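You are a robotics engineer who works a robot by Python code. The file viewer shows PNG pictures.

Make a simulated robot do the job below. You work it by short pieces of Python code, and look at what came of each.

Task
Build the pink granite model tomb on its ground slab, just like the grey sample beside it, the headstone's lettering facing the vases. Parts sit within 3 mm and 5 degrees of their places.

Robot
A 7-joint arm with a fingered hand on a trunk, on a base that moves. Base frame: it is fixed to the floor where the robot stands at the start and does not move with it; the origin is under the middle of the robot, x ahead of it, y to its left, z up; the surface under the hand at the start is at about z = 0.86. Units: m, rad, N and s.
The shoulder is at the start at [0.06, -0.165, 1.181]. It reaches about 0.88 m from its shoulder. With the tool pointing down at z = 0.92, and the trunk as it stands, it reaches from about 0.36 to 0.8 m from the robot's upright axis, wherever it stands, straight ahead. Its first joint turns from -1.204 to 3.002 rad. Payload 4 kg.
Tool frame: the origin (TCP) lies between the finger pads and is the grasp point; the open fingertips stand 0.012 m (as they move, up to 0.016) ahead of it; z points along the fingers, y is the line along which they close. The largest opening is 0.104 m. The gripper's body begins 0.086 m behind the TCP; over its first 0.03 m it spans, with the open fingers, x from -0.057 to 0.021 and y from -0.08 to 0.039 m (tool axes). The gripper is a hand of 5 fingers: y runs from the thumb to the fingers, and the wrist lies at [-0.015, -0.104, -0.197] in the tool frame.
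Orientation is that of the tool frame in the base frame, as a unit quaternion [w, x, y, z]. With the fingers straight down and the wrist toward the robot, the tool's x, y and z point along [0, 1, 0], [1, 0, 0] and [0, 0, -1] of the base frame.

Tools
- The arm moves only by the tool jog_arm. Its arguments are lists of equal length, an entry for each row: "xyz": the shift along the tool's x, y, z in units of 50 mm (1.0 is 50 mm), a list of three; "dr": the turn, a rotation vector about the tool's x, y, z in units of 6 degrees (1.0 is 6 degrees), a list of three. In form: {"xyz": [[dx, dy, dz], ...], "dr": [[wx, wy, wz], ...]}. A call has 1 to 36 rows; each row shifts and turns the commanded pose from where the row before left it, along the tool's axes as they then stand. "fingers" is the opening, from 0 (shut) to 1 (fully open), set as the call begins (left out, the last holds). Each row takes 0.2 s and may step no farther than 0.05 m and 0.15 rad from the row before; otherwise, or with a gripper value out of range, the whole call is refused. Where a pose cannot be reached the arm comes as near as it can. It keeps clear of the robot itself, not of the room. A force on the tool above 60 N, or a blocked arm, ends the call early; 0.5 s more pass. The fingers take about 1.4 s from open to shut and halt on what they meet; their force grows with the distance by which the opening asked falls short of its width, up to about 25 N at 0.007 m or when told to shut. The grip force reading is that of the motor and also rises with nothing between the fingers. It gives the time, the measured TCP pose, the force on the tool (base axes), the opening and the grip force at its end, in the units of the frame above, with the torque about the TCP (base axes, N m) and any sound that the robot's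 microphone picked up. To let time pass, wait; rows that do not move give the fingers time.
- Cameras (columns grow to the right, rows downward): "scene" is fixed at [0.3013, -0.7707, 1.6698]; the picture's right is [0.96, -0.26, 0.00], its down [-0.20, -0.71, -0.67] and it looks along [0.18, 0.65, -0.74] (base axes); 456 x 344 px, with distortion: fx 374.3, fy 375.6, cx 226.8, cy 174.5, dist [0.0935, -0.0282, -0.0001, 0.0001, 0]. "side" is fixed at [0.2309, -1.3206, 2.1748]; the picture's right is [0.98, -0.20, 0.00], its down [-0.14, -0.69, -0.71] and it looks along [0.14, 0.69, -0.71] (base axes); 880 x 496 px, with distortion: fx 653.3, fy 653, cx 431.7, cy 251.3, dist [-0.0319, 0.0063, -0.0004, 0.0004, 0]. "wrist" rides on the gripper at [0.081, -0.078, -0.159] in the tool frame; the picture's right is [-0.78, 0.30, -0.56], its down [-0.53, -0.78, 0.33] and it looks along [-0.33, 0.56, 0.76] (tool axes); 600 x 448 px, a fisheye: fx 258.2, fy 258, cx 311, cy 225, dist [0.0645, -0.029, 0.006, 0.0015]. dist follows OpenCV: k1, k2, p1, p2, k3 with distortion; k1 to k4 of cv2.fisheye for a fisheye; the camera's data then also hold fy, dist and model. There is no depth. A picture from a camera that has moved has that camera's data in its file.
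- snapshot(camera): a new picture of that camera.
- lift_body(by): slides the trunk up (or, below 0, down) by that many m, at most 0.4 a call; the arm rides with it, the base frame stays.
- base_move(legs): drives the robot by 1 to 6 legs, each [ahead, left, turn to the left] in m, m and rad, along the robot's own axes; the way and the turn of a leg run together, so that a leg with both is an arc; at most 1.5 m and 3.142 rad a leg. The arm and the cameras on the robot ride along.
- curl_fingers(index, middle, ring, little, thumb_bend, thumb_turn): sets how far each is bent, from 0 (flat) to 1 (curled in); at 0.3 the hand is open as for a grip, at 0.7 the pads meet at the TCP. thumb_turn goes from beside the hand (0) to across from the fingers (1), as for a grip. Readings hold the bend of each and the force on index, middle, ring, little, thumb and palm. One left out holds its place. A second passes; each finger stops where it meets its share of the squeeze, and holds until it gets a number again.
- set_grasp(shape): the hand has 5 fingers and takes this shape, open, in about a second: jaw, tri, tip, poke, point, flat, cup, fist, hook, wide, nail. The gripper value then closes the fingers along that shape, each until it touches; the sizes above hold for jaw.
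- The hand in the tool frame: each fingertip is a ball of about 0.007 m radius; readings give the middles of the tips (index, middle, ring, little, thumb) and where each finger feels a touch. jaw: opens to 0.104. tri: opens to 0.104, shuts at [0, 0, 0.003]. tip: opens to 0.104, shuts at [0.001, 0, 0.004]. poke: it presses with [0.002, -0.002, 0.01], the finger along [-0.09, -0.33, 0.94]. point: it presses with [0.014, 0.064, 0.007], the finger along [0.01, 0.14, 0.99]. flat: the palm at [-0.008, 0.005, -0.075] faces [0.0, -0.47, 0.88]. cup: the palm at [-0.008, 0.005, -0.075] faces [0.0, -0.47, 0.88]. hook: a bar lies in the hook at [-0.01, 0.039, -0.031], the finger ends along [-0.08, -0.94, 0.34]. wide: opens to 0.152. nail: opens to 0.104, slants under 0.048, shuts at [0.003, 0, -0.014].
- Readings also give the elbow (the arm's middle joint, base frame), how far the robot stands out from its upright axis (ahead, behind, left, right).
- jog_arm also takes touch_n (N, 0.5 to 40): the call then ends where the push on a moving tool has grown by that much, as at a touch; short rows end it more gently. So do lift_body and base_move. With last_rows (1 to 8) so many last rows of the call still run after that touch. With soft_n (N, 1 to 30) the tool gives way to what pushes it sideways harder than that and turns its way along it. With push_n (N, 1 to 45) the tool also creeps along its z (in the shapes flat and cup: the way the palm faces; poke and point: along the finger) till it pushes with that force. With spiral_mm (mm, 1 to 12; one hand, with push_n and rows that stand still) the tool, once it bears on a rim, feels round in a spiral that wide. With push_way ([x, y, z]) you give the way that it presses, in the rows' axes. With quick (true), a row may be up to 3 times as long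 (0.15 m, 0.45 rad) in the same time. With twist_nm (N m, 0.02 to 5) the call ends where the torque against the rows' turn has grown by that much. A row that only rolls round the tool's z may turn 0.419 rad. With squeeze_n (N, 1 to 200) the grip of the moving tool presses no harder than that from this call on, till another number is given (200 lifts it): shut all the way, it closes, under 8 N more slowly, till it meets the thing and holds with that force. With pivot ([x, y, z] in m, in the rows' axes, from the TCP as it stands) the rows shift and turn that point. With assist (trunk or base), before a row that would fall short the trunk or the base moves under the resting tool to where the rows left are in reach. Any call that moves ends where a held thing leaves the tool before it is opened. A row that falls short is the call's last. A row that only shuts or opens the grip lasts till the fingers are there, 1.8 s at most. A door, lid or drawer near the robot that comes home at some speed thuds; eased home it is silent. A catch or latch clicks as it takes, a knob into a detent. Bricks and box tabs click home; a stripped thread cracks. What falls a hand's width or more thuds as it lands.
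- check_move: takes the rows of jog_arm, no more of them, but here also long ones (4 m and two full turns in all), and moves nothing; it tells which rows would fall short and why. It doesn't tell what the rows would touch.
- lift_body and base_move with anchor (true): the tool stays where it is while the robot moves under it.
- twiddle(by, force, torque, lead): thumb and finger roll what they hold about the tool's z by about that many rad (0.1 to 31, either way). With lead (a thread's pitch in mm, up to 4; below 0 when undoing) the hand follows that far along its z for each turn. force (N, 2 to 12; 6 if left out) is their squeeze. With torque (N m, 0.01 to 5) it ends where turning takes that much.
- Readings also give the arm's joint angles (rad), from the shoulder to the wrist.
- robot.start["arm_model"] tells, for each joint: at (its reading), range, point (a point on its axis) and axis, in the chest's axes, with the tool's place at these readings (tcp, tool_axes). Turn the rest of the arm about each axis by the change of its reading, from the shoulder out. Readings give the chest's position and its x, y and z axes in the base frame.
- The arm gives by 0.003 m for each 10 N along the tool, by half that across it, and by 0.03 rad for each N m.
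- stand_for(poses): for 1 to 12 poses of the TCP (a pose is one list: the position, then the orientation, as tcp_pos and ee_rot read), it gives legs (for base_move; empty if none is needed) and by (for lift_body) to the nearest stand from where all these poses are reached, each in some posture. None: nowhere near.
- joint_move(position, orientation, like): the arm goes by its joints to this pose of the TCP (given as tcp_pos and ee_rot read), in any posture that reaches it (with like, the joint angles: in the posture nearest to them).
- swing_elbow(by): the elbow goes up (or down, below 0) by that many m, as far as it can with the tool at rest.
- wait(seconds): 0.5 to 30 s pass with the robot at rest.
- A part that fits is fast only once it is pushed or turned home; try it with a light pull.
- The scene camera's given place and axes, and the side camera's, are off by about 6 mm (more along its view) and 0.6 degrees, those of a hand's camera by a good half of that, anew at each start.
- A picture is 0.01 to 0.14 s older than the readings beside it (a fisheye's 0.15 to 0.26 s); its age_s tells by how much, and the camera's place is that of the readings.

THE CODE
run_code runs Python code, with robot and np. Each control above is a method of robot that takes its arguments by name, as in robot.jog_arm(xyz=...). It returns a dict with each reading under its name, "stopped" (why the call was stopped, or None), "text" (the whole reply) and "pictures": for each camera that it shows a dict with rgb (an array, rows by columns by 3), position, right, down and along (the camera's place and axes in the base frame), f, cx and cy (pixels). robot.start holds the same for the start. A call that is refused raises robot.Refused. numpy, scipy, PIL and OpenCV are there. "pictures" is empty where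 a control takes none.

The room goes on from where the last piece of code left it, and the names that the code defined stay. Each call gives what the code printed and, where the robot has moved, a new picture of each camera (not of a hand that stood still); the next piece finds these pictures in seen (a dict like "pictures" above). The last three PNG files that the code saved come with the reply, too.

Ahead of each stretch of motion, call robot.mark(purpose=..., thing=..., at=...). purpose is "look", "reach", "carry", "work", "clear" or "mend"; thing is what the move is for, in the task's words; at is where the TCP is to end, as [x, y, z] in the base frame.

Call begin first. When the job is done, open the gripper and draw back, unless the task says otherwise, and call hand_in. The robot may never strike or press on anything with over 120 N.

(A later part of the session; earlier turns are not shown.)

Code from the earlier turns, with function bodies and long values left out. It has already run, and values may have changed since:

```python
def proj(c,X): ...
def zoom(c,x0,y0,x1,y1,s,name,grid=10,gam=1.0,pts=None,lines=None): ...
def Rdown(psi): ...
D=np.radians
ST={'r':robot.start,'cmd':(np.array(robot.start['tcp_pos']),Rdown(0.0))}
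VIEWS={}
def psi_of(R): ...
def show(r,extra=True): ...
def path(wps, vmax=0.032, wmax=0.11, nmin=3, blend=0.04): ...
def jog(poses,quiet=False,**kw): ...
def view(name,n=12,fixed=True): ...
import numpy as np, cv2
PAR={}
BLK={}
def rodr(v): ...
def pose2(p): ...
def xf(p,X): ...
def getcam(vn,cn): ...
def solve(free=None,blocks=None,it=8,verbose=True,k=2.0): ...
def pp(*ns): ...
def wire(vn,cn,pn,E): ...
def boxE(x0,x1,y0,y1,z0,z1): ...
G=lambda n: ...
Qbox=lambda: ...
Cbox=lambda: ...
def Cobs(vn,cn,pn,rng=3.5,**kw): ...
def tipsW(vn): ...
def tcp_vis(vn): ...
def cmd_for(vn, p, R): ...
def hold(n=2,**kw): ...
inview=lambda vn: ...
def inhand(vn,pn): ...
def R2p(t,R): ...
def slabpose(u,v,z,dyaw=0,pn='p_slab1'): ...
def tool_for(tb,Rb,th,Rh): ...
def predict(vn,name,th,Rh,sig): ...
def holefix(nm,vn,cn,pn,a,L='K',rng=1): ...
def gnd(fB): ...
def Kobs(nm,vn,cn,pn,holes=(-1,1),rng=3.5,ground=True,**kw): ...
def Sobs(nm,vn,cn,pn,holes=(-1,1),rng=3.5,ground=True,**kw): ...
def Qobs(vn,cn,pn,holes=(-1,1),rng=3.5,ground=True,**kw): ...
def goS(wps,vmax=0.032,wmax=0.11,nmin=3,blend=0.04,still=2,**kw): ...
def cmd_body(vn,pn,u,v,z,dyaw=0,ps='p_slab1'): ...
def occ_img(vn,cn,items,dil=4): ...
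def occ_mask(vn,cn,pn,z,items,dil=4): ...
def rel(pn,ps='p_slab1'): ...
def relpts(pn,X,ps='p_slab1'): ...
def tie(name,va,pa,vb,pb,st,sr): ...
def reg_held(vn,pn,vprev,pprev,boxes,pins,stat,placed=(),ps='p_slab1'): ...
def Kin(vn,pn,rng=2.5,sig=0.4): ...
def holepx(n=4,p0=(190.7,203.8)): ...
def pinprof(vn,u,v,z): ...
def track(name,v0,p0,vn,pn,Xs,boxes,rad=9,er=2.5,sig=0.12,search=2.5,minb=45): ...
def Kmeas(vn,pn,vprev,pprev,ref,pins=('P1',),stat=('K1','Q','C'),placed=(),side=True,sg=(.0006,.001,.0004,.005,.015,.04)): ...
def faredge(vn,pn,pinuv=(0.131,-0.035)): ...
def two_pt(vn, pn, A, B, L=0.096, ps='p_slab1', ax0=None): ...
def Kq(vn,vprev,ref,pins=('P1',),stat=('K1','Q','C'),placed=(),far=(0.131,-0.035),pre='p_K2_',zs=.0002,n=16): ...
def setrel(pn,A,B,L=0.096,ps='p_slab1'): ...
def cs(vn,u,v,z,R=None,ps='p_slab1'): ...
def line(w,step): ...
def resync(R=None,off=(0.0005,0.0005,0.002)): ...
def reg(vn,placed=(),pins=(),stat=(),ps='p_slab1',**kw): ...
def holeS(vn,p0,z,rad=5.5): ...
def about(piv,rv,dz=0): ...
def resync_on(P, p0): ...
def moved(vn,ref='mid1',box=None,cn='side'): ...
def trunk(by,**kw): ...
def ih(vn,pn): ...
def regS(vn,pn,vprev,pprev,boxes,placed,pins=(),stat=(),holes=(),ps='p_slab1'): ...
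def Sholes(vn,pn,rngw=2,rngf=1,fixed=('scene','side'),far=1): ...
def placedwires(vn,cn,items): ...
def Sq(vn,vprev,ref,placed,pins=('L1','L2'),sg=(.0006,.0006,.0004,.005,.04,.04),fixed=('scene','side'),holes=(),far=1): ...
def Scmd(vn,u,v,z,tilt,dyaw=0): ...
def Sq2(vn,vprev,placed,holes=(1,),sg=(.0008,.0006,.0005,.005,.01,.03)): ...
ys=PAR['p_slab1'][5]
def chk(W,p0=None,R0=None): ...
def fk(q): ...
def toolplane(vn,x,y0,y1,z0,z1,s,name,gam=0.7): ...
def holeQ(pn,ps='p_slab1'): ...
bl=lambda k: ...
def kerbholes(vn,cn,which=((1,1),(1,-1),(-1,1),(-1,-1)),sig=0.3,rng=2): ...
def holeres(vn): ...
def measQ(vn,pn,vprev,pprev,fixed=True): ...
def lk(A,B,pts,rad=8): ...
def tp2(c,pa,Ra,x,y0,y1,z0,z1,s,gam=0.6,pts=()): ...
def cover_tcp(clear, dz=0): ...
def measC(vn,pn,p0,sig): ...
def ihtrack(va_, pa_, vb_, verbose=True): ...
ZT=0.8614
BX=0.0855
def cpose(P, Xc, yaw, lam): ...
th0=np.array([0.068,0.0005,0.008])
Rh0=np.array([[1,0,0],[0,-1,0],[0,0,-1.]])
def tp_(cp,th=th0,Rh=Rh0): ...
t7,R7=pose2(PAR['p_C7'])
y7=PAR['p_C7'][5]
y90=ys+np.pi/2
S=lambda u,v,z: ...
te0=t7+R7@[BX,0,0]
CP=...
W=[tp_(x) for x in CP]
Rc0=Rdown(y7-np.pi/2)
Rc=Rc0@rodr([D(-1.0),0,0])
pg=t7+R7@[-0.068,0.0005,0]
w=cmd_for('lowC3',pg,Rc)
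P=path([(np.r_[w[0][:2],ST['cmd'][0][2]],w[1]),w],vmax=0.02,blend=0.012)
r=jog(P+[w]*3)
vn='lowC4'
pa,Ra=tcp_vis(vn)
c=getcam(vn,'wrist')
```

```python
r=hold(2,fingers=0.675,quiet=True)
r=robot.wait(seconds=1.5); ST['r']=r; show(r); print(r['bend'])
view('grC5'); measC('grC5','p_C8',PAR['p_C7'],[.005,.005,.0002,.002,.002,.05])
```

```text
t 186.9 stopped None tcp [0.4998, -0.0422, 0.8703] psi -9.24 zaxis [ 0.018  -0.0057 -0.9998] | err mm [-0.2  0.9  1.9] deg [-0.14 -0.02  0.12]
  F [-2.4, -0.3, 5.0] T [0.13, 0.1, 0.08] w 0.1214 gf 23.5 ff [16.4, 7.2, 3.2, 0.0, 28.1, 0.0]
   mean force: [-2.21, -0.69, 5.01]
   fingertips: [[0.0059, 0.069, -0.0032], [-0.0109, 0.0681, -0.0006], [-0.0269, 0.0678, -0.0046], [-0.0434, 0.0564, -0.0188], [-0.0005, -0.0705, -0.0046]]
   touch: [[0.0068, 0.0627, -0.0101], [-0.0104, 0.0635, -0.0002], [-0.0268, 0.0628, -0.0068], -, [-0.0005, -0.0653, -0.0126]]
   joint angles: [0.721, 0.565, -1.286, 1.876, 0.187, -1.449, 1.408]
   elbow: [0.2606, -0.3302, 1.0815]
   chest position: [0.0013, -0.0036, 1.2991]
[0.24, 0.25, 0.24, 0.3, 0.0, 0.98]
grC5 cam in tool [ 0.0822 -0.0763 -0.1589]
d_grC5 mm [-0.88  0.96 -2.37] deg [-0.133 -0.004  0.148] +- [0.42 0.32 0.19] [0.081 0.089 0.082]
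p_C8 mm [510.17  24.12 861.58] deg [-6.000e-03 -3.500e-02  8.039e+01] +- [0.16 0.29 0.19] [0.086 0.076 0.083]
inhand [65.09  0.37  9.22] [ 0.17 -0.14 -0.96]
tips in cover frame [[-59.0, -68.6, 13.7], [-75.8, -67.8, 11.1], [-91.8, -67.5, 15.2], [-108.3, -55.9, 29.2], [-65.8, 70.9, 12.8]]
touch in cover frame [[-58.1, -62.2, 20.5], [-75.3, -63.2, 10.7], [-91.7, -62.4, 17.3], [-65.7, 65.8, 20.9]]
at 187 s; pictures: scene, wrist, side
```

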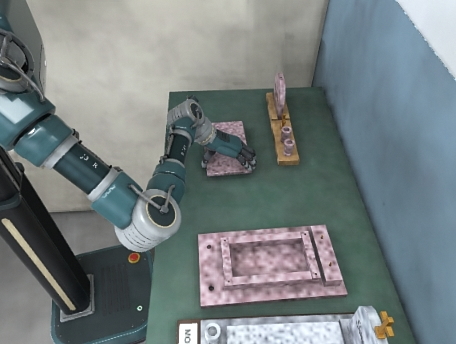

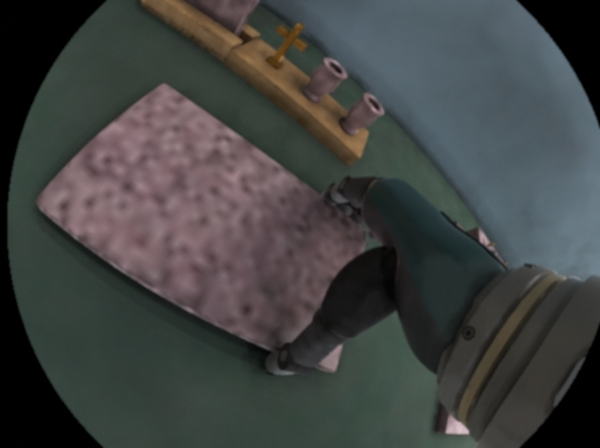

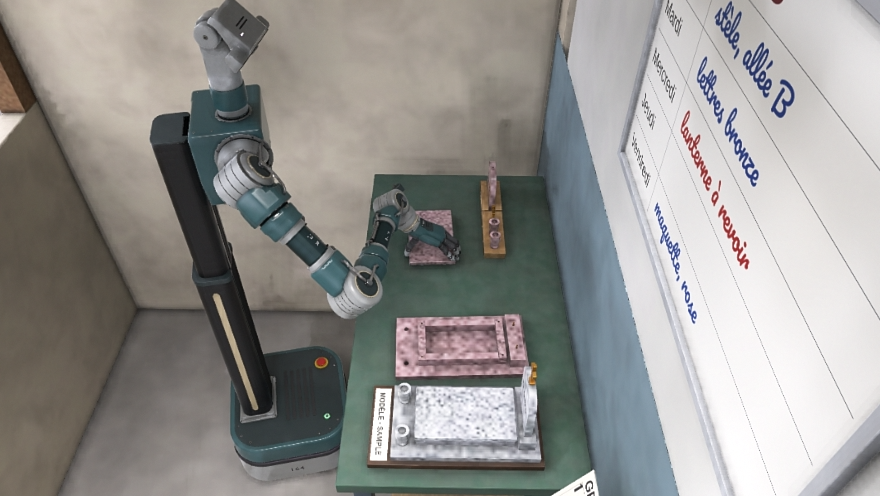

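```python
thC,RhC=inhand('grC5','p_C8'); thC=thC+[0,0,0.0008]
def ease(n,k=3.0):
    v=np.minimum(np.minimum(np.arange(1,n+1),np.arange(n,0,-1))/k,1); return np.cumsum(v)/v.sum()
def ccmd(cp,vn='lowC4',dz=0.002):
    p,R=cmd_for(vn,*tool_for(cp[0],cp[1],thC,RhC)); return p+[0,0,dz],R
t8,R8=pose2(PAR['p_C8']); y8=PAR['p_C8'][5]; te0=t8+R8@[BX,0,0]; te0[2]=ZT
te1=S(-0.046,0.365,-0.0157)
s=ease(12)
P=[ccmd(cpose(te0+(te1-te0)*max(0,(x-0.03)/0.97),[BX,0,0],y8+(y90-y8)*x,D(7)*np.sqrt(x))) for x in s]
print([((p[0]-ST['cmd'][0])*1000).round(1).tolist() for p in P[:3]])
robot.mark(purpose='carry',thing='cover slab',at=list(S(0.065,0,0.023)))
r=jog(P+[P[-1]]*4)
view('drC'); vn='drC'
def ihtrack(va_,pa_,vb_,verbose=True):
    c=getcam(va_,'wrist'); t,R=pose2(PAR[pa_]); pa,Ra=tcp_vis(va_)
    X=np.array([[x,y,G('C')[3]] for x in(0.085,0.06,0.035,0.01,-0.015,-0.04,-0.06,-0.085) for y in(-0.046,-0.023,0,0.023,0.046) if not (x<-0.05 and y>0.03) and not (x<-0.08 and y>0.0)])
    q=proj(c,t+X@R.T); d=lk(VIEWS[va_]['wrist']['rgb'],VIEWS[vb_]['wrist']['rgb'],q,8); ok=d[:,2]<0.3
    from scipy.optimize import least_squares
    Xt=(t+X@R.T-pa)@Ra; ct=np.array([0,0,-0.01])
    def f(p): return ((proj(c,pa+((Xt-ct)@rodr(p[3:]).T+ct+p[:3])@Ra.T)-q-d[:,:2])[ok]).ravel()
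    o=least_squares(f,np.zeros(6),loss='soft_l1',f_scale=0.2,x_scale=[.001]*3+[.01]*3)
    if verbose: print(va_,'->',vb_,'n',ok.sum(),'mm at grip',(o.x[:3]*1000).round(2),'deg',np.degrees(o.x[3:]).round(2),'med',np.median(np.abs(o.fun)).round(2))
    th,Rh=inhand(va_,pa_); dR=rodr(o.x[3:]); return dR@(th-ct)+ct+o.x[:3],dR@Rh
th,Rh=ihtrack('grC5','p_C8',vn); getcam(vn,'wrist'); pa,Ra=tcp_vis(vn)
measC(vn,'p_C_dr',R2p(pa+Ra@th,Ra@Rh),[.003,.003,.003,.02,.02,.02])
print('boss edges (slab frame)',(relpts('p_C_dr',np.array([[BX,0,0],[-BX,0,0]]))*1000).round(1).tolist())
```

```text
[[-0.2, 0.4, 8.4], [-0.3, -7.2, 10.9], [-0.4, -18.7, 13.3]]
t 190.3 stopped None tcp [0.4979, -0.1551, 0.8906] psi -10.03 zaxis [-0.0066 -0.1227 -0.9924] | err mm [-0.1 -0.7 -1.2] deg [-0.09  0.12 -0.02]
  F [-1.5, 0.6, -5.9] T [0.05, -0.04, 0.07] w 0.1194 gf 25.0 ff [16.5, 7.6, 4.2, 0.0, 28.1, 0.0]
   mean force: [-0.77, 0.25, -6.82]
   fingertips: [[0.0065, 0.0681, -0.002], [-0.0107, 0.0665, -0.0001], [-0.0274, 0.0675, -0.005], [-0.0434, 0.0564, -0.0188], [-0.0009, -0.0718, -0.0031]]
   touch: [[0.0074, 0.0618, -0.0086], [-0.0102, 0.0619, -0.0014], [-0.0272, 0.0633, -0.0068], -, [-0.0002, -0.065, -0.0103]]
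   joint angles: [0.731, 0.817, -1.234, 1.984, 0.272, -1.431, 1.295]
   elbow: [0.2269, -0.3992, 1.1189]
   joints allow a turn about the tool's z of: [0.873, -4.189]
   chest position: [0.0032, -0.004, 1.3002]
drC cam in tool [ 0.0808 -0.0774 -0.1614]
grC5 -> drC n 35 mm at grip [ 0.21 -1.03  1.16] deg [-0.12 -0.88 -0.36] med 0.24
d_drC mm [ 0.27  0.28 -0.87] deg [-0.037 -0.057  0.032] +- [0.75 0.37 0.29] [0.089 0.097 0.085]
p_C_dr mm [507.9  -92.33 874.15] deg [-2.4000e-02  7.4990e+00  7.9983e+01] +- [0.2  0.56 0.61] [0.129 0.089 0.078]
inhand [65.01 -1.05 11.54] [-0.16  0.63 -0.74]
tips in cover frame [[-58.9, -68.8, 13.8], [-76.0, -67.2, 11.7], [-92.8, -68.1, 16.4], [-108.9, -56.8, 29.9], [-65.9, 71.1, 13.0]]
touch in cover frame [[-58.0, -62.4, 20.3], [-75.5, -62.6, 12.9], [-92.6, -63.9, 18.1], [-65.3, 64.4, 20.3]]
boss edges (slab frame) [[-46.8, 362.0, -14.1], [-45.9, 192.4, 8.2]]
at 190 s; pictures: scene, wrist, side
```

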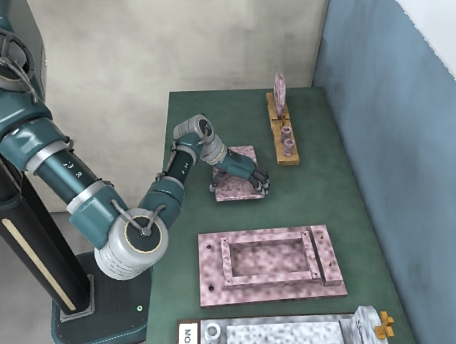

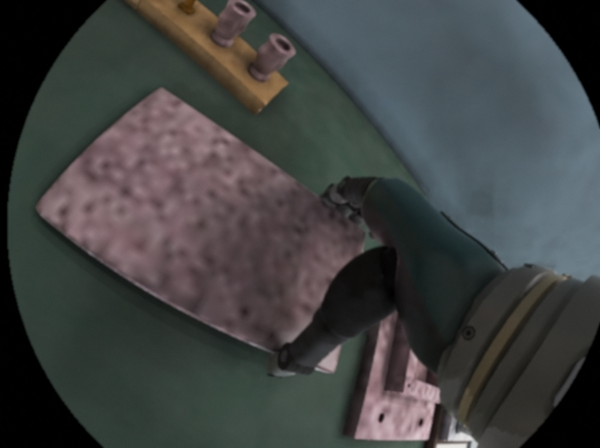

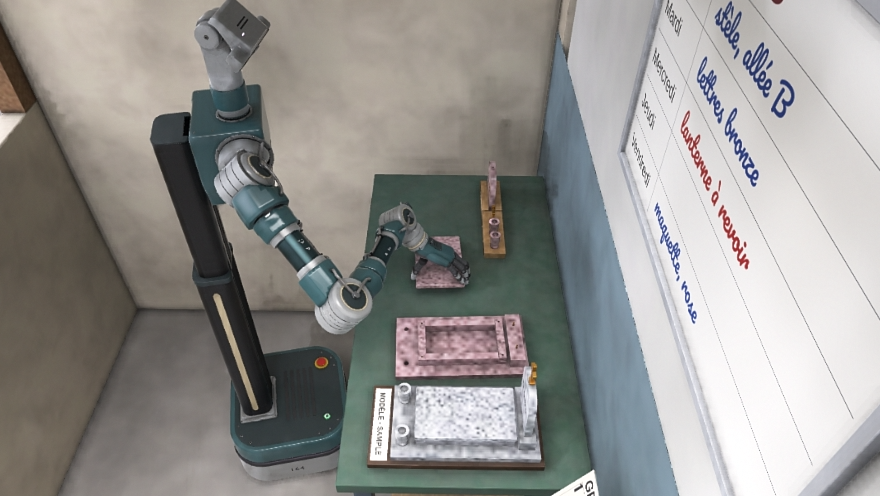

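```python
thC,RhC=inhand('drC','p_C_dr'); thC=thC-[0,0,0.0005]
def te_pose(u,v,lam,yaw=None):
    return cpose(S(u,v,-0.0157+max(0,0.0225*np.sin(lam)-0.010*np.cos(lam))),[BX,0,0],y90 if yaw is None else yaw,lam)
s=ease(15)
P=[]
for x in s:
    v=0.362+(0.144-0.362)*x; lam=D(7.5+18.5*np.sin(min(1,x/0.85)*np.pi/2))
    P.append(ccmd(te_pose(-0.0468+0.0368*x,v,lam),'drC',-0.0005))
print([((p[0]-ST['cmd'][0])*1000).round(1).tolist() for p in P[:2]],chk(P))
r=jog(P+[P[-1]]*4)
view('drC2'); vn='drC2'
def measC2(vn,pn,vprev='grC5',pprev='p_C8'):
    th,Rh=ihtrack(vprev,pprev,vn); getcam(vn,'wrist'); pa,Ra=tcp_vis(vn)
    measC(vn,pn,R2p(pa+Ra@th,Ra@Rh),[.003,.003,.003,.02,.02,.02])
    print('rel',(rel(pn)*[1000,1000,1000,57.3,57.3,57.3]).round(1),'boss edges (slab frame)',(relpts(pn,np.array([[BX,0,0],[-BX,0,0]]))*1000).round(1).tolist())
measC2(vn,'p_C_dr2'); ihtrack('drC','p_C_dr',vn)
zoom(getcam(vn,'scene'),180,150,360,310,5.5,'b.png',gam=0.8,lines=wire(vn,'scene','p_C_dr2',boxE(*Cbox())))
zoom(getcam(vn,'side'),380,240,550,385,6,'c.png',gam=0.8)
```

```text
[[-0.7, -5.1, -0.3], [-0.7, -15.4, 4.2]] every row is in reach
t 194.4 stopped None tcp [0.4991, -0.3602, 0.9344] psi -9.78 zaxis [-0.0594 -0.4268 -0.9024] | err mm [ 1.6 -1.7 -1.1] deg [-0.11  0.02  0.22]
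  F [-0.3, 1.3, -7.2] T [0.08, 0.18, 0.09] w 0.1171 gf 25.0 ff [15.7, 7.0, 4.5, 0.0, 26.2, 0.0]
   mean force: [-0.23, 1.26, -7.68]
   fingertips: [[0.0073, 0.0663, -0.0016], [-0.0106, 0.0659, -0.0003], [-0.0266, 0.0662, -0.0044], [-0.0434, 0.0564, -0.0188], [-0.0002, -0.0733, -0.0046]]
   touch: [[0.0069, 0.0612, -0.0073], [-0.01, 0.0615, -0.0005], [-0.0272, 0.0611, -0.0051], -, [-0.0003, -0.0668, -0.0096]]
   joint angles: [0.805, 1.182, -1.23, 1.969, 0.36, -1.335, 1.007]
   elbow: [0.1702, -0.47, 1.2028]
   joints allow a turn about the tool's z of: [1.047, -3.84]
   chest position: [0.0036, -0.0049, 1.2995]
drC2 cam in tool [ 0.0809 -0.0793 -0.1613]
grC5 -> drC2 n 32 mm at grip [ 0.88 -2.14  2.69] deg [-0.21  1.47 -0.33] med 0.24
d_drC2 mm [-0.09  0.42 -0.98] deg [ 0.012 -0.031 -0.006] +- [0.81 0.52 0.49] [0.106 0.109 0.107]
p_C_dr2 mm [ 504.55 -303.42  898.33] deg [-0.315 24.123 79.832] +- [0.27 0.73 0.79] [0.282 0.175 0.127]
inhand [66.53 -2.11 10.6 ] [ 0.11 -1.34 -0.48]
tips in cover frame [[-58.8, -68.4, 14.2], [-76.7, -68.1, 13.3], [-92.6, -68.3, 17.7], [-109.1, -58.5, 32.5], [-66.5, 71.2, 16.2]]
touch in cover frame [[-59.1, -63.3, 19.8], [-76.1, -63.6, 13.4], [-93.2, -63.2, 18.4], [-66.5, 64.7, 21.2]]
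rel [-11.9  68.9  21.2  -0.3  24.1  90.1] boss edges (slab frame) [[-12.0, 146.9, -13.7], [-11.8, -9.1, 56.1]]
drC -> drC2 n 32 mm at grip [ 0.62 -0.94  1.32] deg [ 0.02  2.25 -0.02] med 0.35
at 194 s; pictures: scene, wrist, side, b.png, c.png
```

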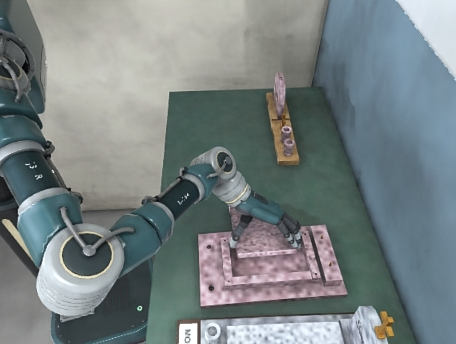

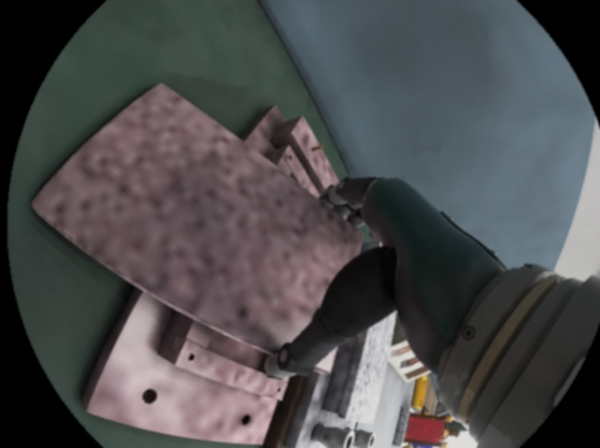

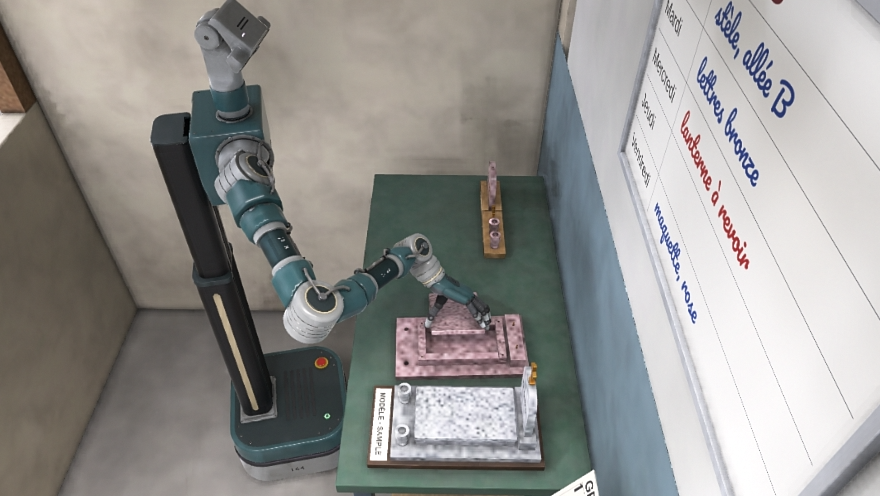

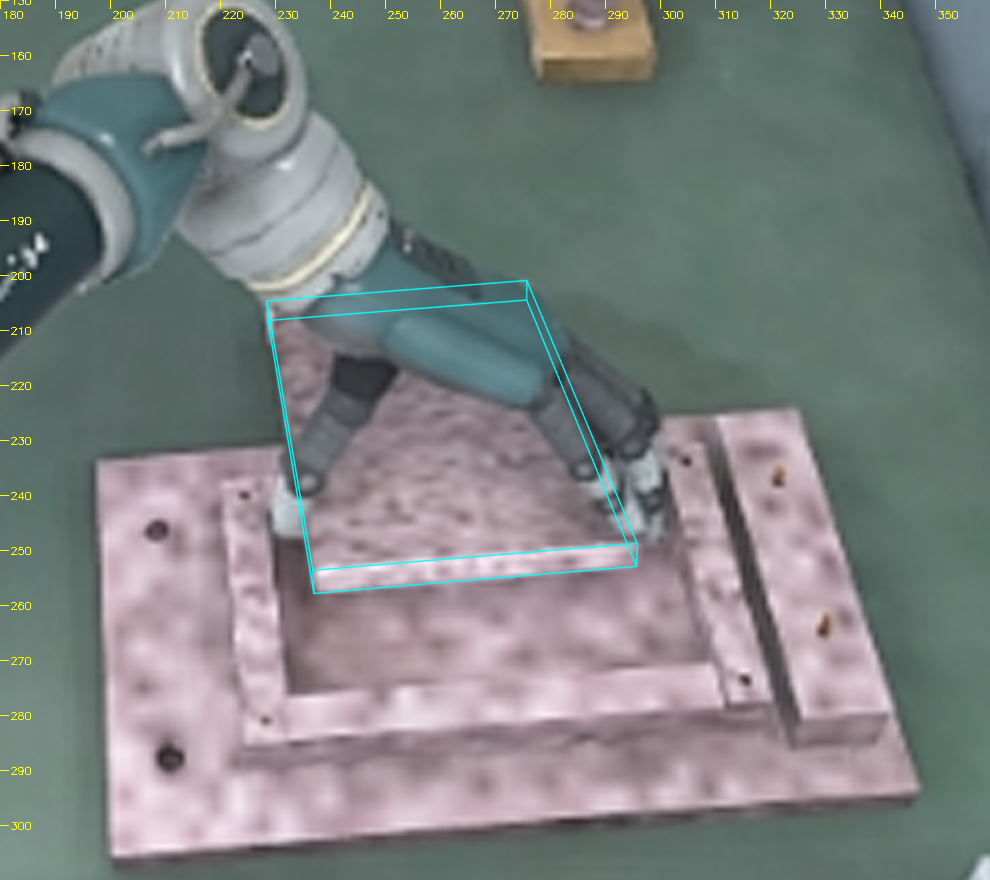

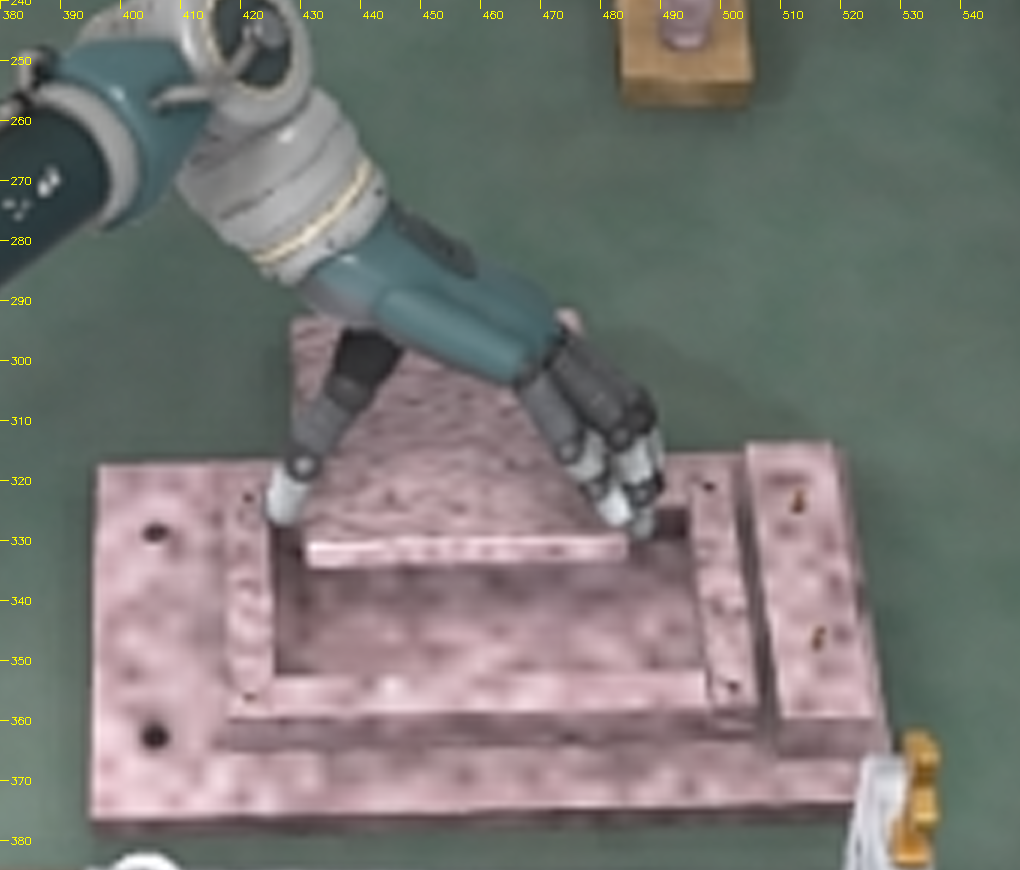

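```python
thC,RhC=inhand('drC2','p_C_dr2'); th_a,Rh_a=thC.copy(),RhC.copy()
g=np.array([0,0,-0.01]); dR=rodr([0,D(-1.3),0]); print(np.degrees([(dR@RhC)[2,0]]))
def ccmd2(cp,f,vn,dz=0):
    dR=rodr([0,D(-1.3)*f,0]); p,R=cmd_for(vn,*tool_for(cp[0],cp[1],dR@(th_a-g)+g,dR@Rh_a)); return p+[0,0,dz],R
K=lambda u:S(u,0.060,0.0243)
keys=np.array([[0,-0.0097,24.1],[0.25,-0.008,15],[0.45,0.002,7],[0.6,0.018,4.2],[0.85,0.046,2.4],[1,0.060,0]])
from scipy.interpolate import PchipInterpolator as PI
fk_=PI(keys[:,0],keys[:,1:]); P=[]
for x in ease(15,2.5):
    xf_,lam=fk_(x); P.append(ccmd2(cpose(K(-0.0118+0.003*x),[xf_,0,0],y90,D(lam)),x,'drC2',-0.001*x))
print([((p[0]-ST['cmd'][0])*1000).round(1).tolist() for p in P[:2]+P[-1:]],chk(P))
r=jog(P+[P[-1]]*4)
view('onC'); vn='onC'
measC2(vn,'p_C_on')
zoom(getcam(vn,'scene'),180,170,360,330,5.5,'b.png',gam=0.8,lines=wire(vn,'scene','p_C_on',boxE(*Cbox()))+wire(vn,'scene','p_Q_fin',boxE(*Qbox())))
zoom(getcam(vn,'side'),380,260,550,405,6,'c.png',gam=0.8)
```

```text
[-0.0396325]
[[0.1, -0.7, -1.8], [-0.0, -2.1, -3.5], [-11.2, -78.7, -23.9]] every row is in reach
t 198.3 stopped None tcp [0.4863, -0.4381, 0.9122] psi -10.46 zaxis [ 1.e-02  5.e-04 -1.e+00] | err mm [-0.  -0.9  0.6] deg [ 0.11 -0.01 -0.01]
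  F [1.2, 3.0, -4.0] T [0.07, 0.13, -0.02] w 0.1177 gf 25.3 ff [15.2, 7.3, 5.0, 0.1, 26.9, 0.1]
   mean force: [0.25, 2.66, -4.23]
   fingertips: [[0.0061, 0.0658, -0.0015], [-0.0106, 0.0659, -0.0003], [-0.0274, 0.0658, -0.0029], [-0.0434, 0.0564, -0.0188], [-0.0002, -0.0733, -0.0046]]
   touch: [[0.0075, 0.0608, -0.0067], [-0.0103, 0.0616, 0.0008], [-0.0266, 0.0609, -0.0049], -, [-0.0006, -0.0671, -0.009]]
   joint angles: [0.681, 1.456, -1.183, 1.754, 0.799, -0.585, 0.909]
   elbow: [0.1027, -0.5028, 1.2612]
   joints allow a turn about the tool's z of: [2.618, -0.175]
   chest position: [0.0038, -0.0059, 1.3]
onC cam in tool [ 0.0832 -0.0776 -0.1596]
grC5 -> onC n 35 mm at grip [ 0.91 -2.39  2.81] deg [-0.42 -0.3  -0.05] med 0.18
d_onC mm [-0.74 -0.3  -1.25] deg [ 0.03  -0.076 -0.001] +- [0.75 0.41 0.5 ] [0.101 0.106 0.108]
p_C_on mm [ 496.97 -369.64  900.97] deg [-1.3900e-01 -5.5000e-02  7.9465e+01] +- [0.42 0.64 1.25] [0.538 0.743 0.351]
inhand [65.81 -1.83 12.59] [ 0.09  0.1  -0.44]
tips in cover frame [[-59.6, -67.6, 14.5], [-76.3, -67.8, 13.3], [-93.1, -67.7, 15.9], [-109.2, -58.2, 31.7], [-66.2, 71.5, 16.5]]
touch in cover frame [[-58.2, -62.6, 19.7], [-76.0, -63.5, 12.1], [-92.3, -62.7, 17.8], [-66.6, 65.3, 21.0]]
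rel [-7.5  2.4 23.8 -0.1 -0.1 89.8] boss edges (slab frame) [[-7.2, 87.9, 23.9], [-7.8, -83.1, 23.8]]
at 198 s; pictures: scene, wrist, side, b.png, c.png
```

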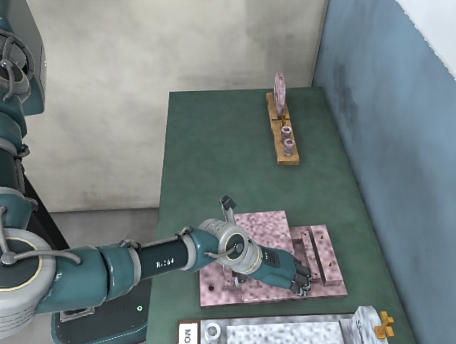

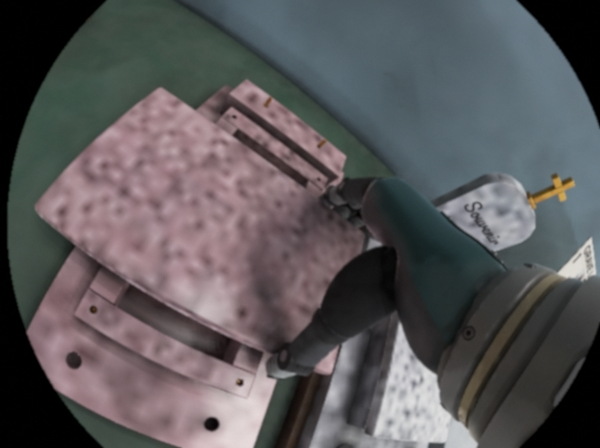

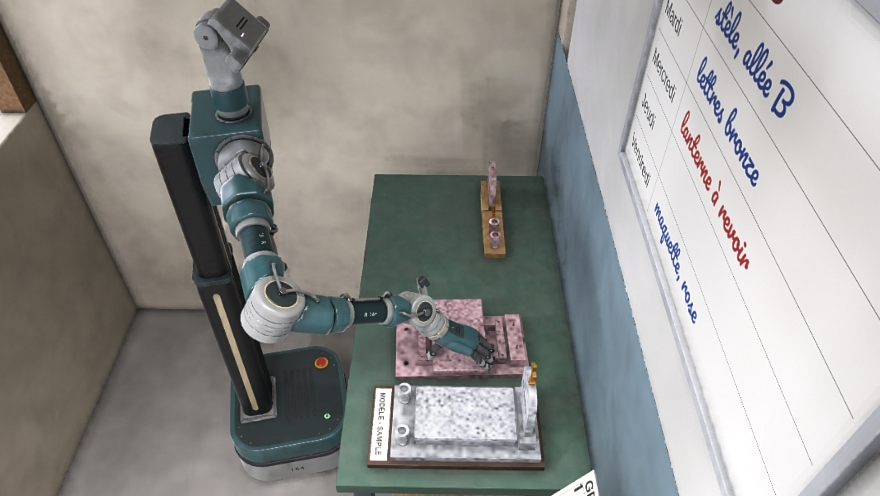

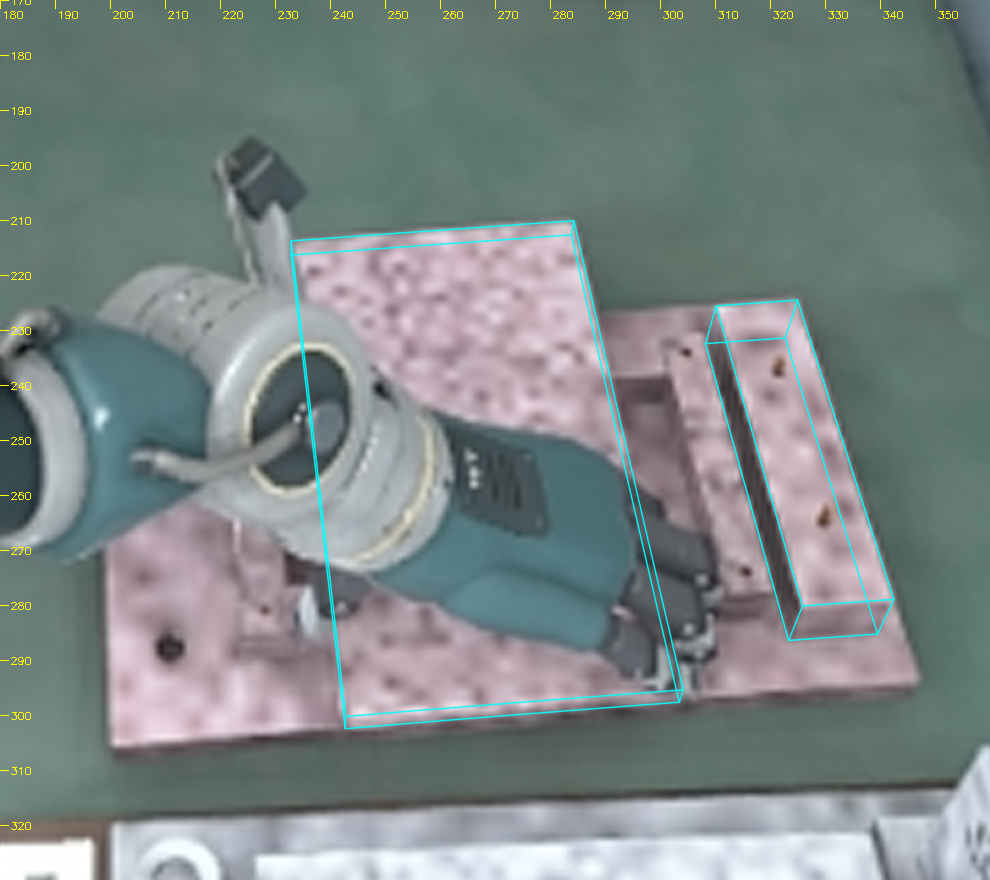

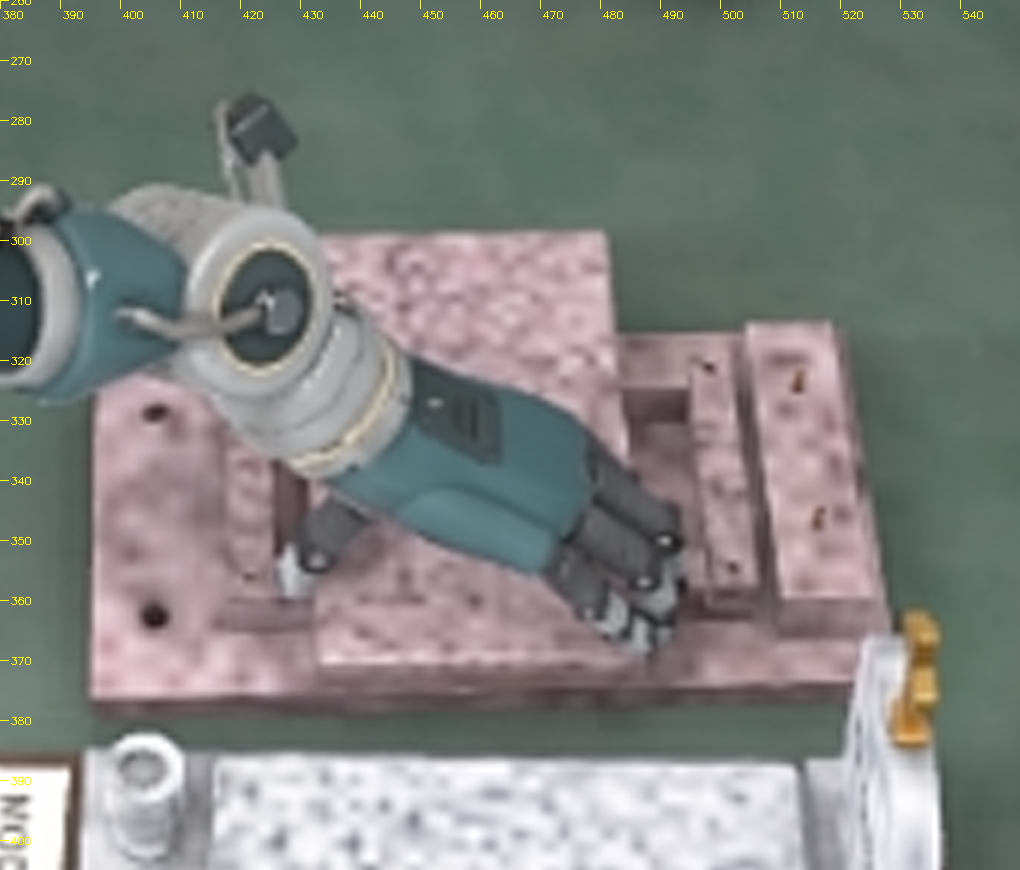

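```python
thC,RhC=inhand('onC','p_C_on')
P=[]
for x in ease(19):
    P.append(ccmd(cpose(S(-0.0075-0.0035*min(1,2*x),0.0024*(1-x),0.0238),[0,0,0],y90+D(-0.2+90.2*x),0),'onC',-0.0010*min(1,3*x)))
print([((p[0]-ST['cmd'][0])*1000).round(1).tolist() for p in P[:2]+P[-1:]],chk(P))
print(chk(P+[ccmd(cpose(S(0,0,0.014),[0,0,0],y90+D(90),0),'onC',0)]))
```

```text
[[1.9, -0.3, -0.0], [5.7, -0.7, -0.2], [71.5, 53.4, -1.0]] every row is in reach
every row is in reach
at 198 s; pictures: scene, wrist, side
```

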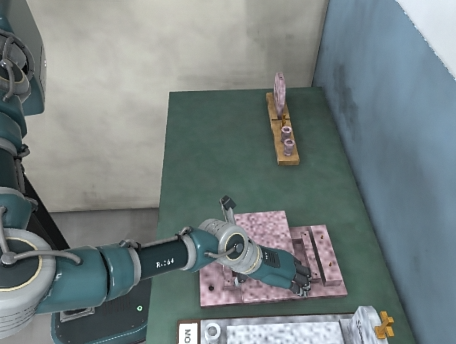

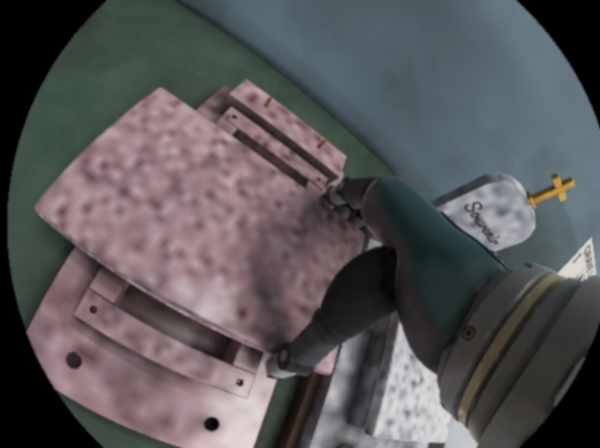

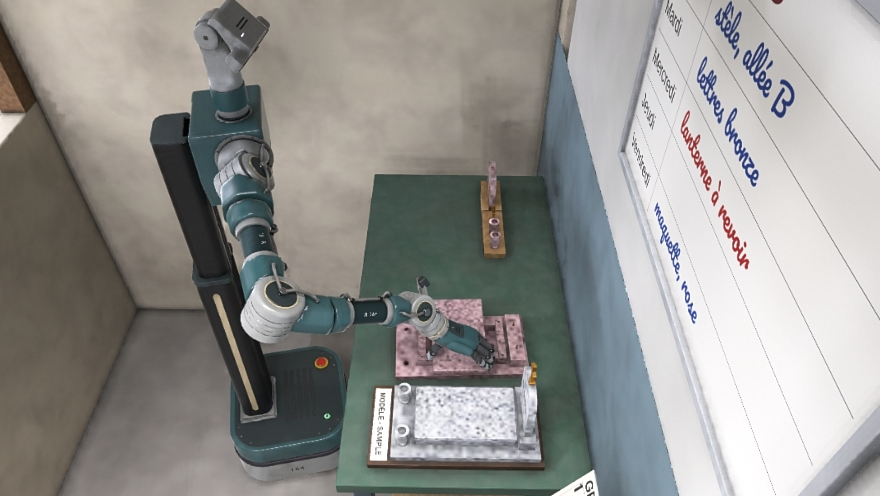

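```python
r=jog(P+[P[-1]]*4)
view('tnC'); vn='tnC'
measC2(vn,'p_C_tn')
zoom(getcam(vn,'scene'),180,170,360,330,5.5,'b.png',gam=0.8,lines=wire(vn,'scene','p_C_tn',boxE(*Cbox()))+wire(vn,'scene','p_Q_fin',boxE(*Qbox())))
zoom(getcam(vn,'side'),380,260,550,405,6,'c.png',gam=0.8)
zoom(getcam(vn,'wrist'),0,40,450,448,2.3,'a.png',grid=50,gam=0.7,lines=wire(vn,'wrist','p_C_tn',boxE(*Cbox()))+wire(vn,'wrist','p_slab1',boxE(-0.16,0.16,-0.0904,0.0904,-0.0001,0)))
```

```text
t 203.0 stopped None tcp [0.5582, -0.3859, 0.9135] psi 79.09 zaxis [-0.0016  0.0042 -1.    ] | err mm [ 0.4 -2.   2.9] deg [-0.17  0.2  -0.68]
  F [-0.1, -0.1, 0.6] T [-0.02, 0.04, -0.38] w 0.1177 gf 24.5 ff [15.1, 6.3, 3.9, 0.0, 24.1, 0.0]
   mean force: [-0.06, 0.06, 0.68]
   fingertips: [[0.0063, 0.0663, -0.0016], [-0.0109, 0.0659, -0.0007], [-0.0271, 0.0653, -0.0026], [-0.0434, 0.0564, -0.0188], [-0.0002, -0.0733, -0.0046]]
   touch: [[0.006, 0.0608, -0.0068], [-0.0109, 0.0607, -0.0001], [-0.0269, 0.0603, -0.0045], -, [-0.0005, -0.0678, -0.0081]]
   joint angles: [0.986, 0.942, -1.098, 0.869, 1.988, -1.353, -1.656]
   elbow: [0.2427, -0.4289, 1.1903]
   joints allow a turn about the tool's z of: [1.047, -0.524]
   chest position: [0.0042, -0.0048, 1.3001]
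tnC cam in tool [ 0.0819 -0.0783 -0.1596]
grC5 -> tnC n 33 mm at grip [ 0.65 -2.48  3.07] deg [-0.47 -0.25  0.91] med 0.23
d_tnC mm [ 0.3  -0.4  -0.06] deg [ 0.032  0.028 -0.03 ] +- [0.76 0.71 0.88] [0.11  0.111 0.11 ]
p_C_tn mm [ 492.61 -373.1   901.28] deg [  0.409  -0.58  168.618] +- [1.57 1.58 2.16] [1.111 0.716 0.645]
inhand [65.54 -0.07 13.33] [ 0.61 -0.39 -0.63]
tips in cover frame [[-58.4, -66.8, 16.1], [-75.6, -66.6, 15.3], [-91.8, -66.2, 17.3], [-108.1, -57.2, 33.5], [-66.4, 72.7, 17.6]]
touch in cover frame [[-58.8, -61.3, 21.2], [-75.7, -61.4, 14.6], [-91.7, -61.1, 19.1], [-66.6, 67.3, 21.1]]
rel [-11.2  -1.8  24.2   0.4  -0.6 178.9] boss edges (slab frame) [[-96.6, -0.2, 25.0], [74.3, -3.4, 23.3]]
at 203 s; pictures: scene, wrist, side, b.png, c.png, a.png
```

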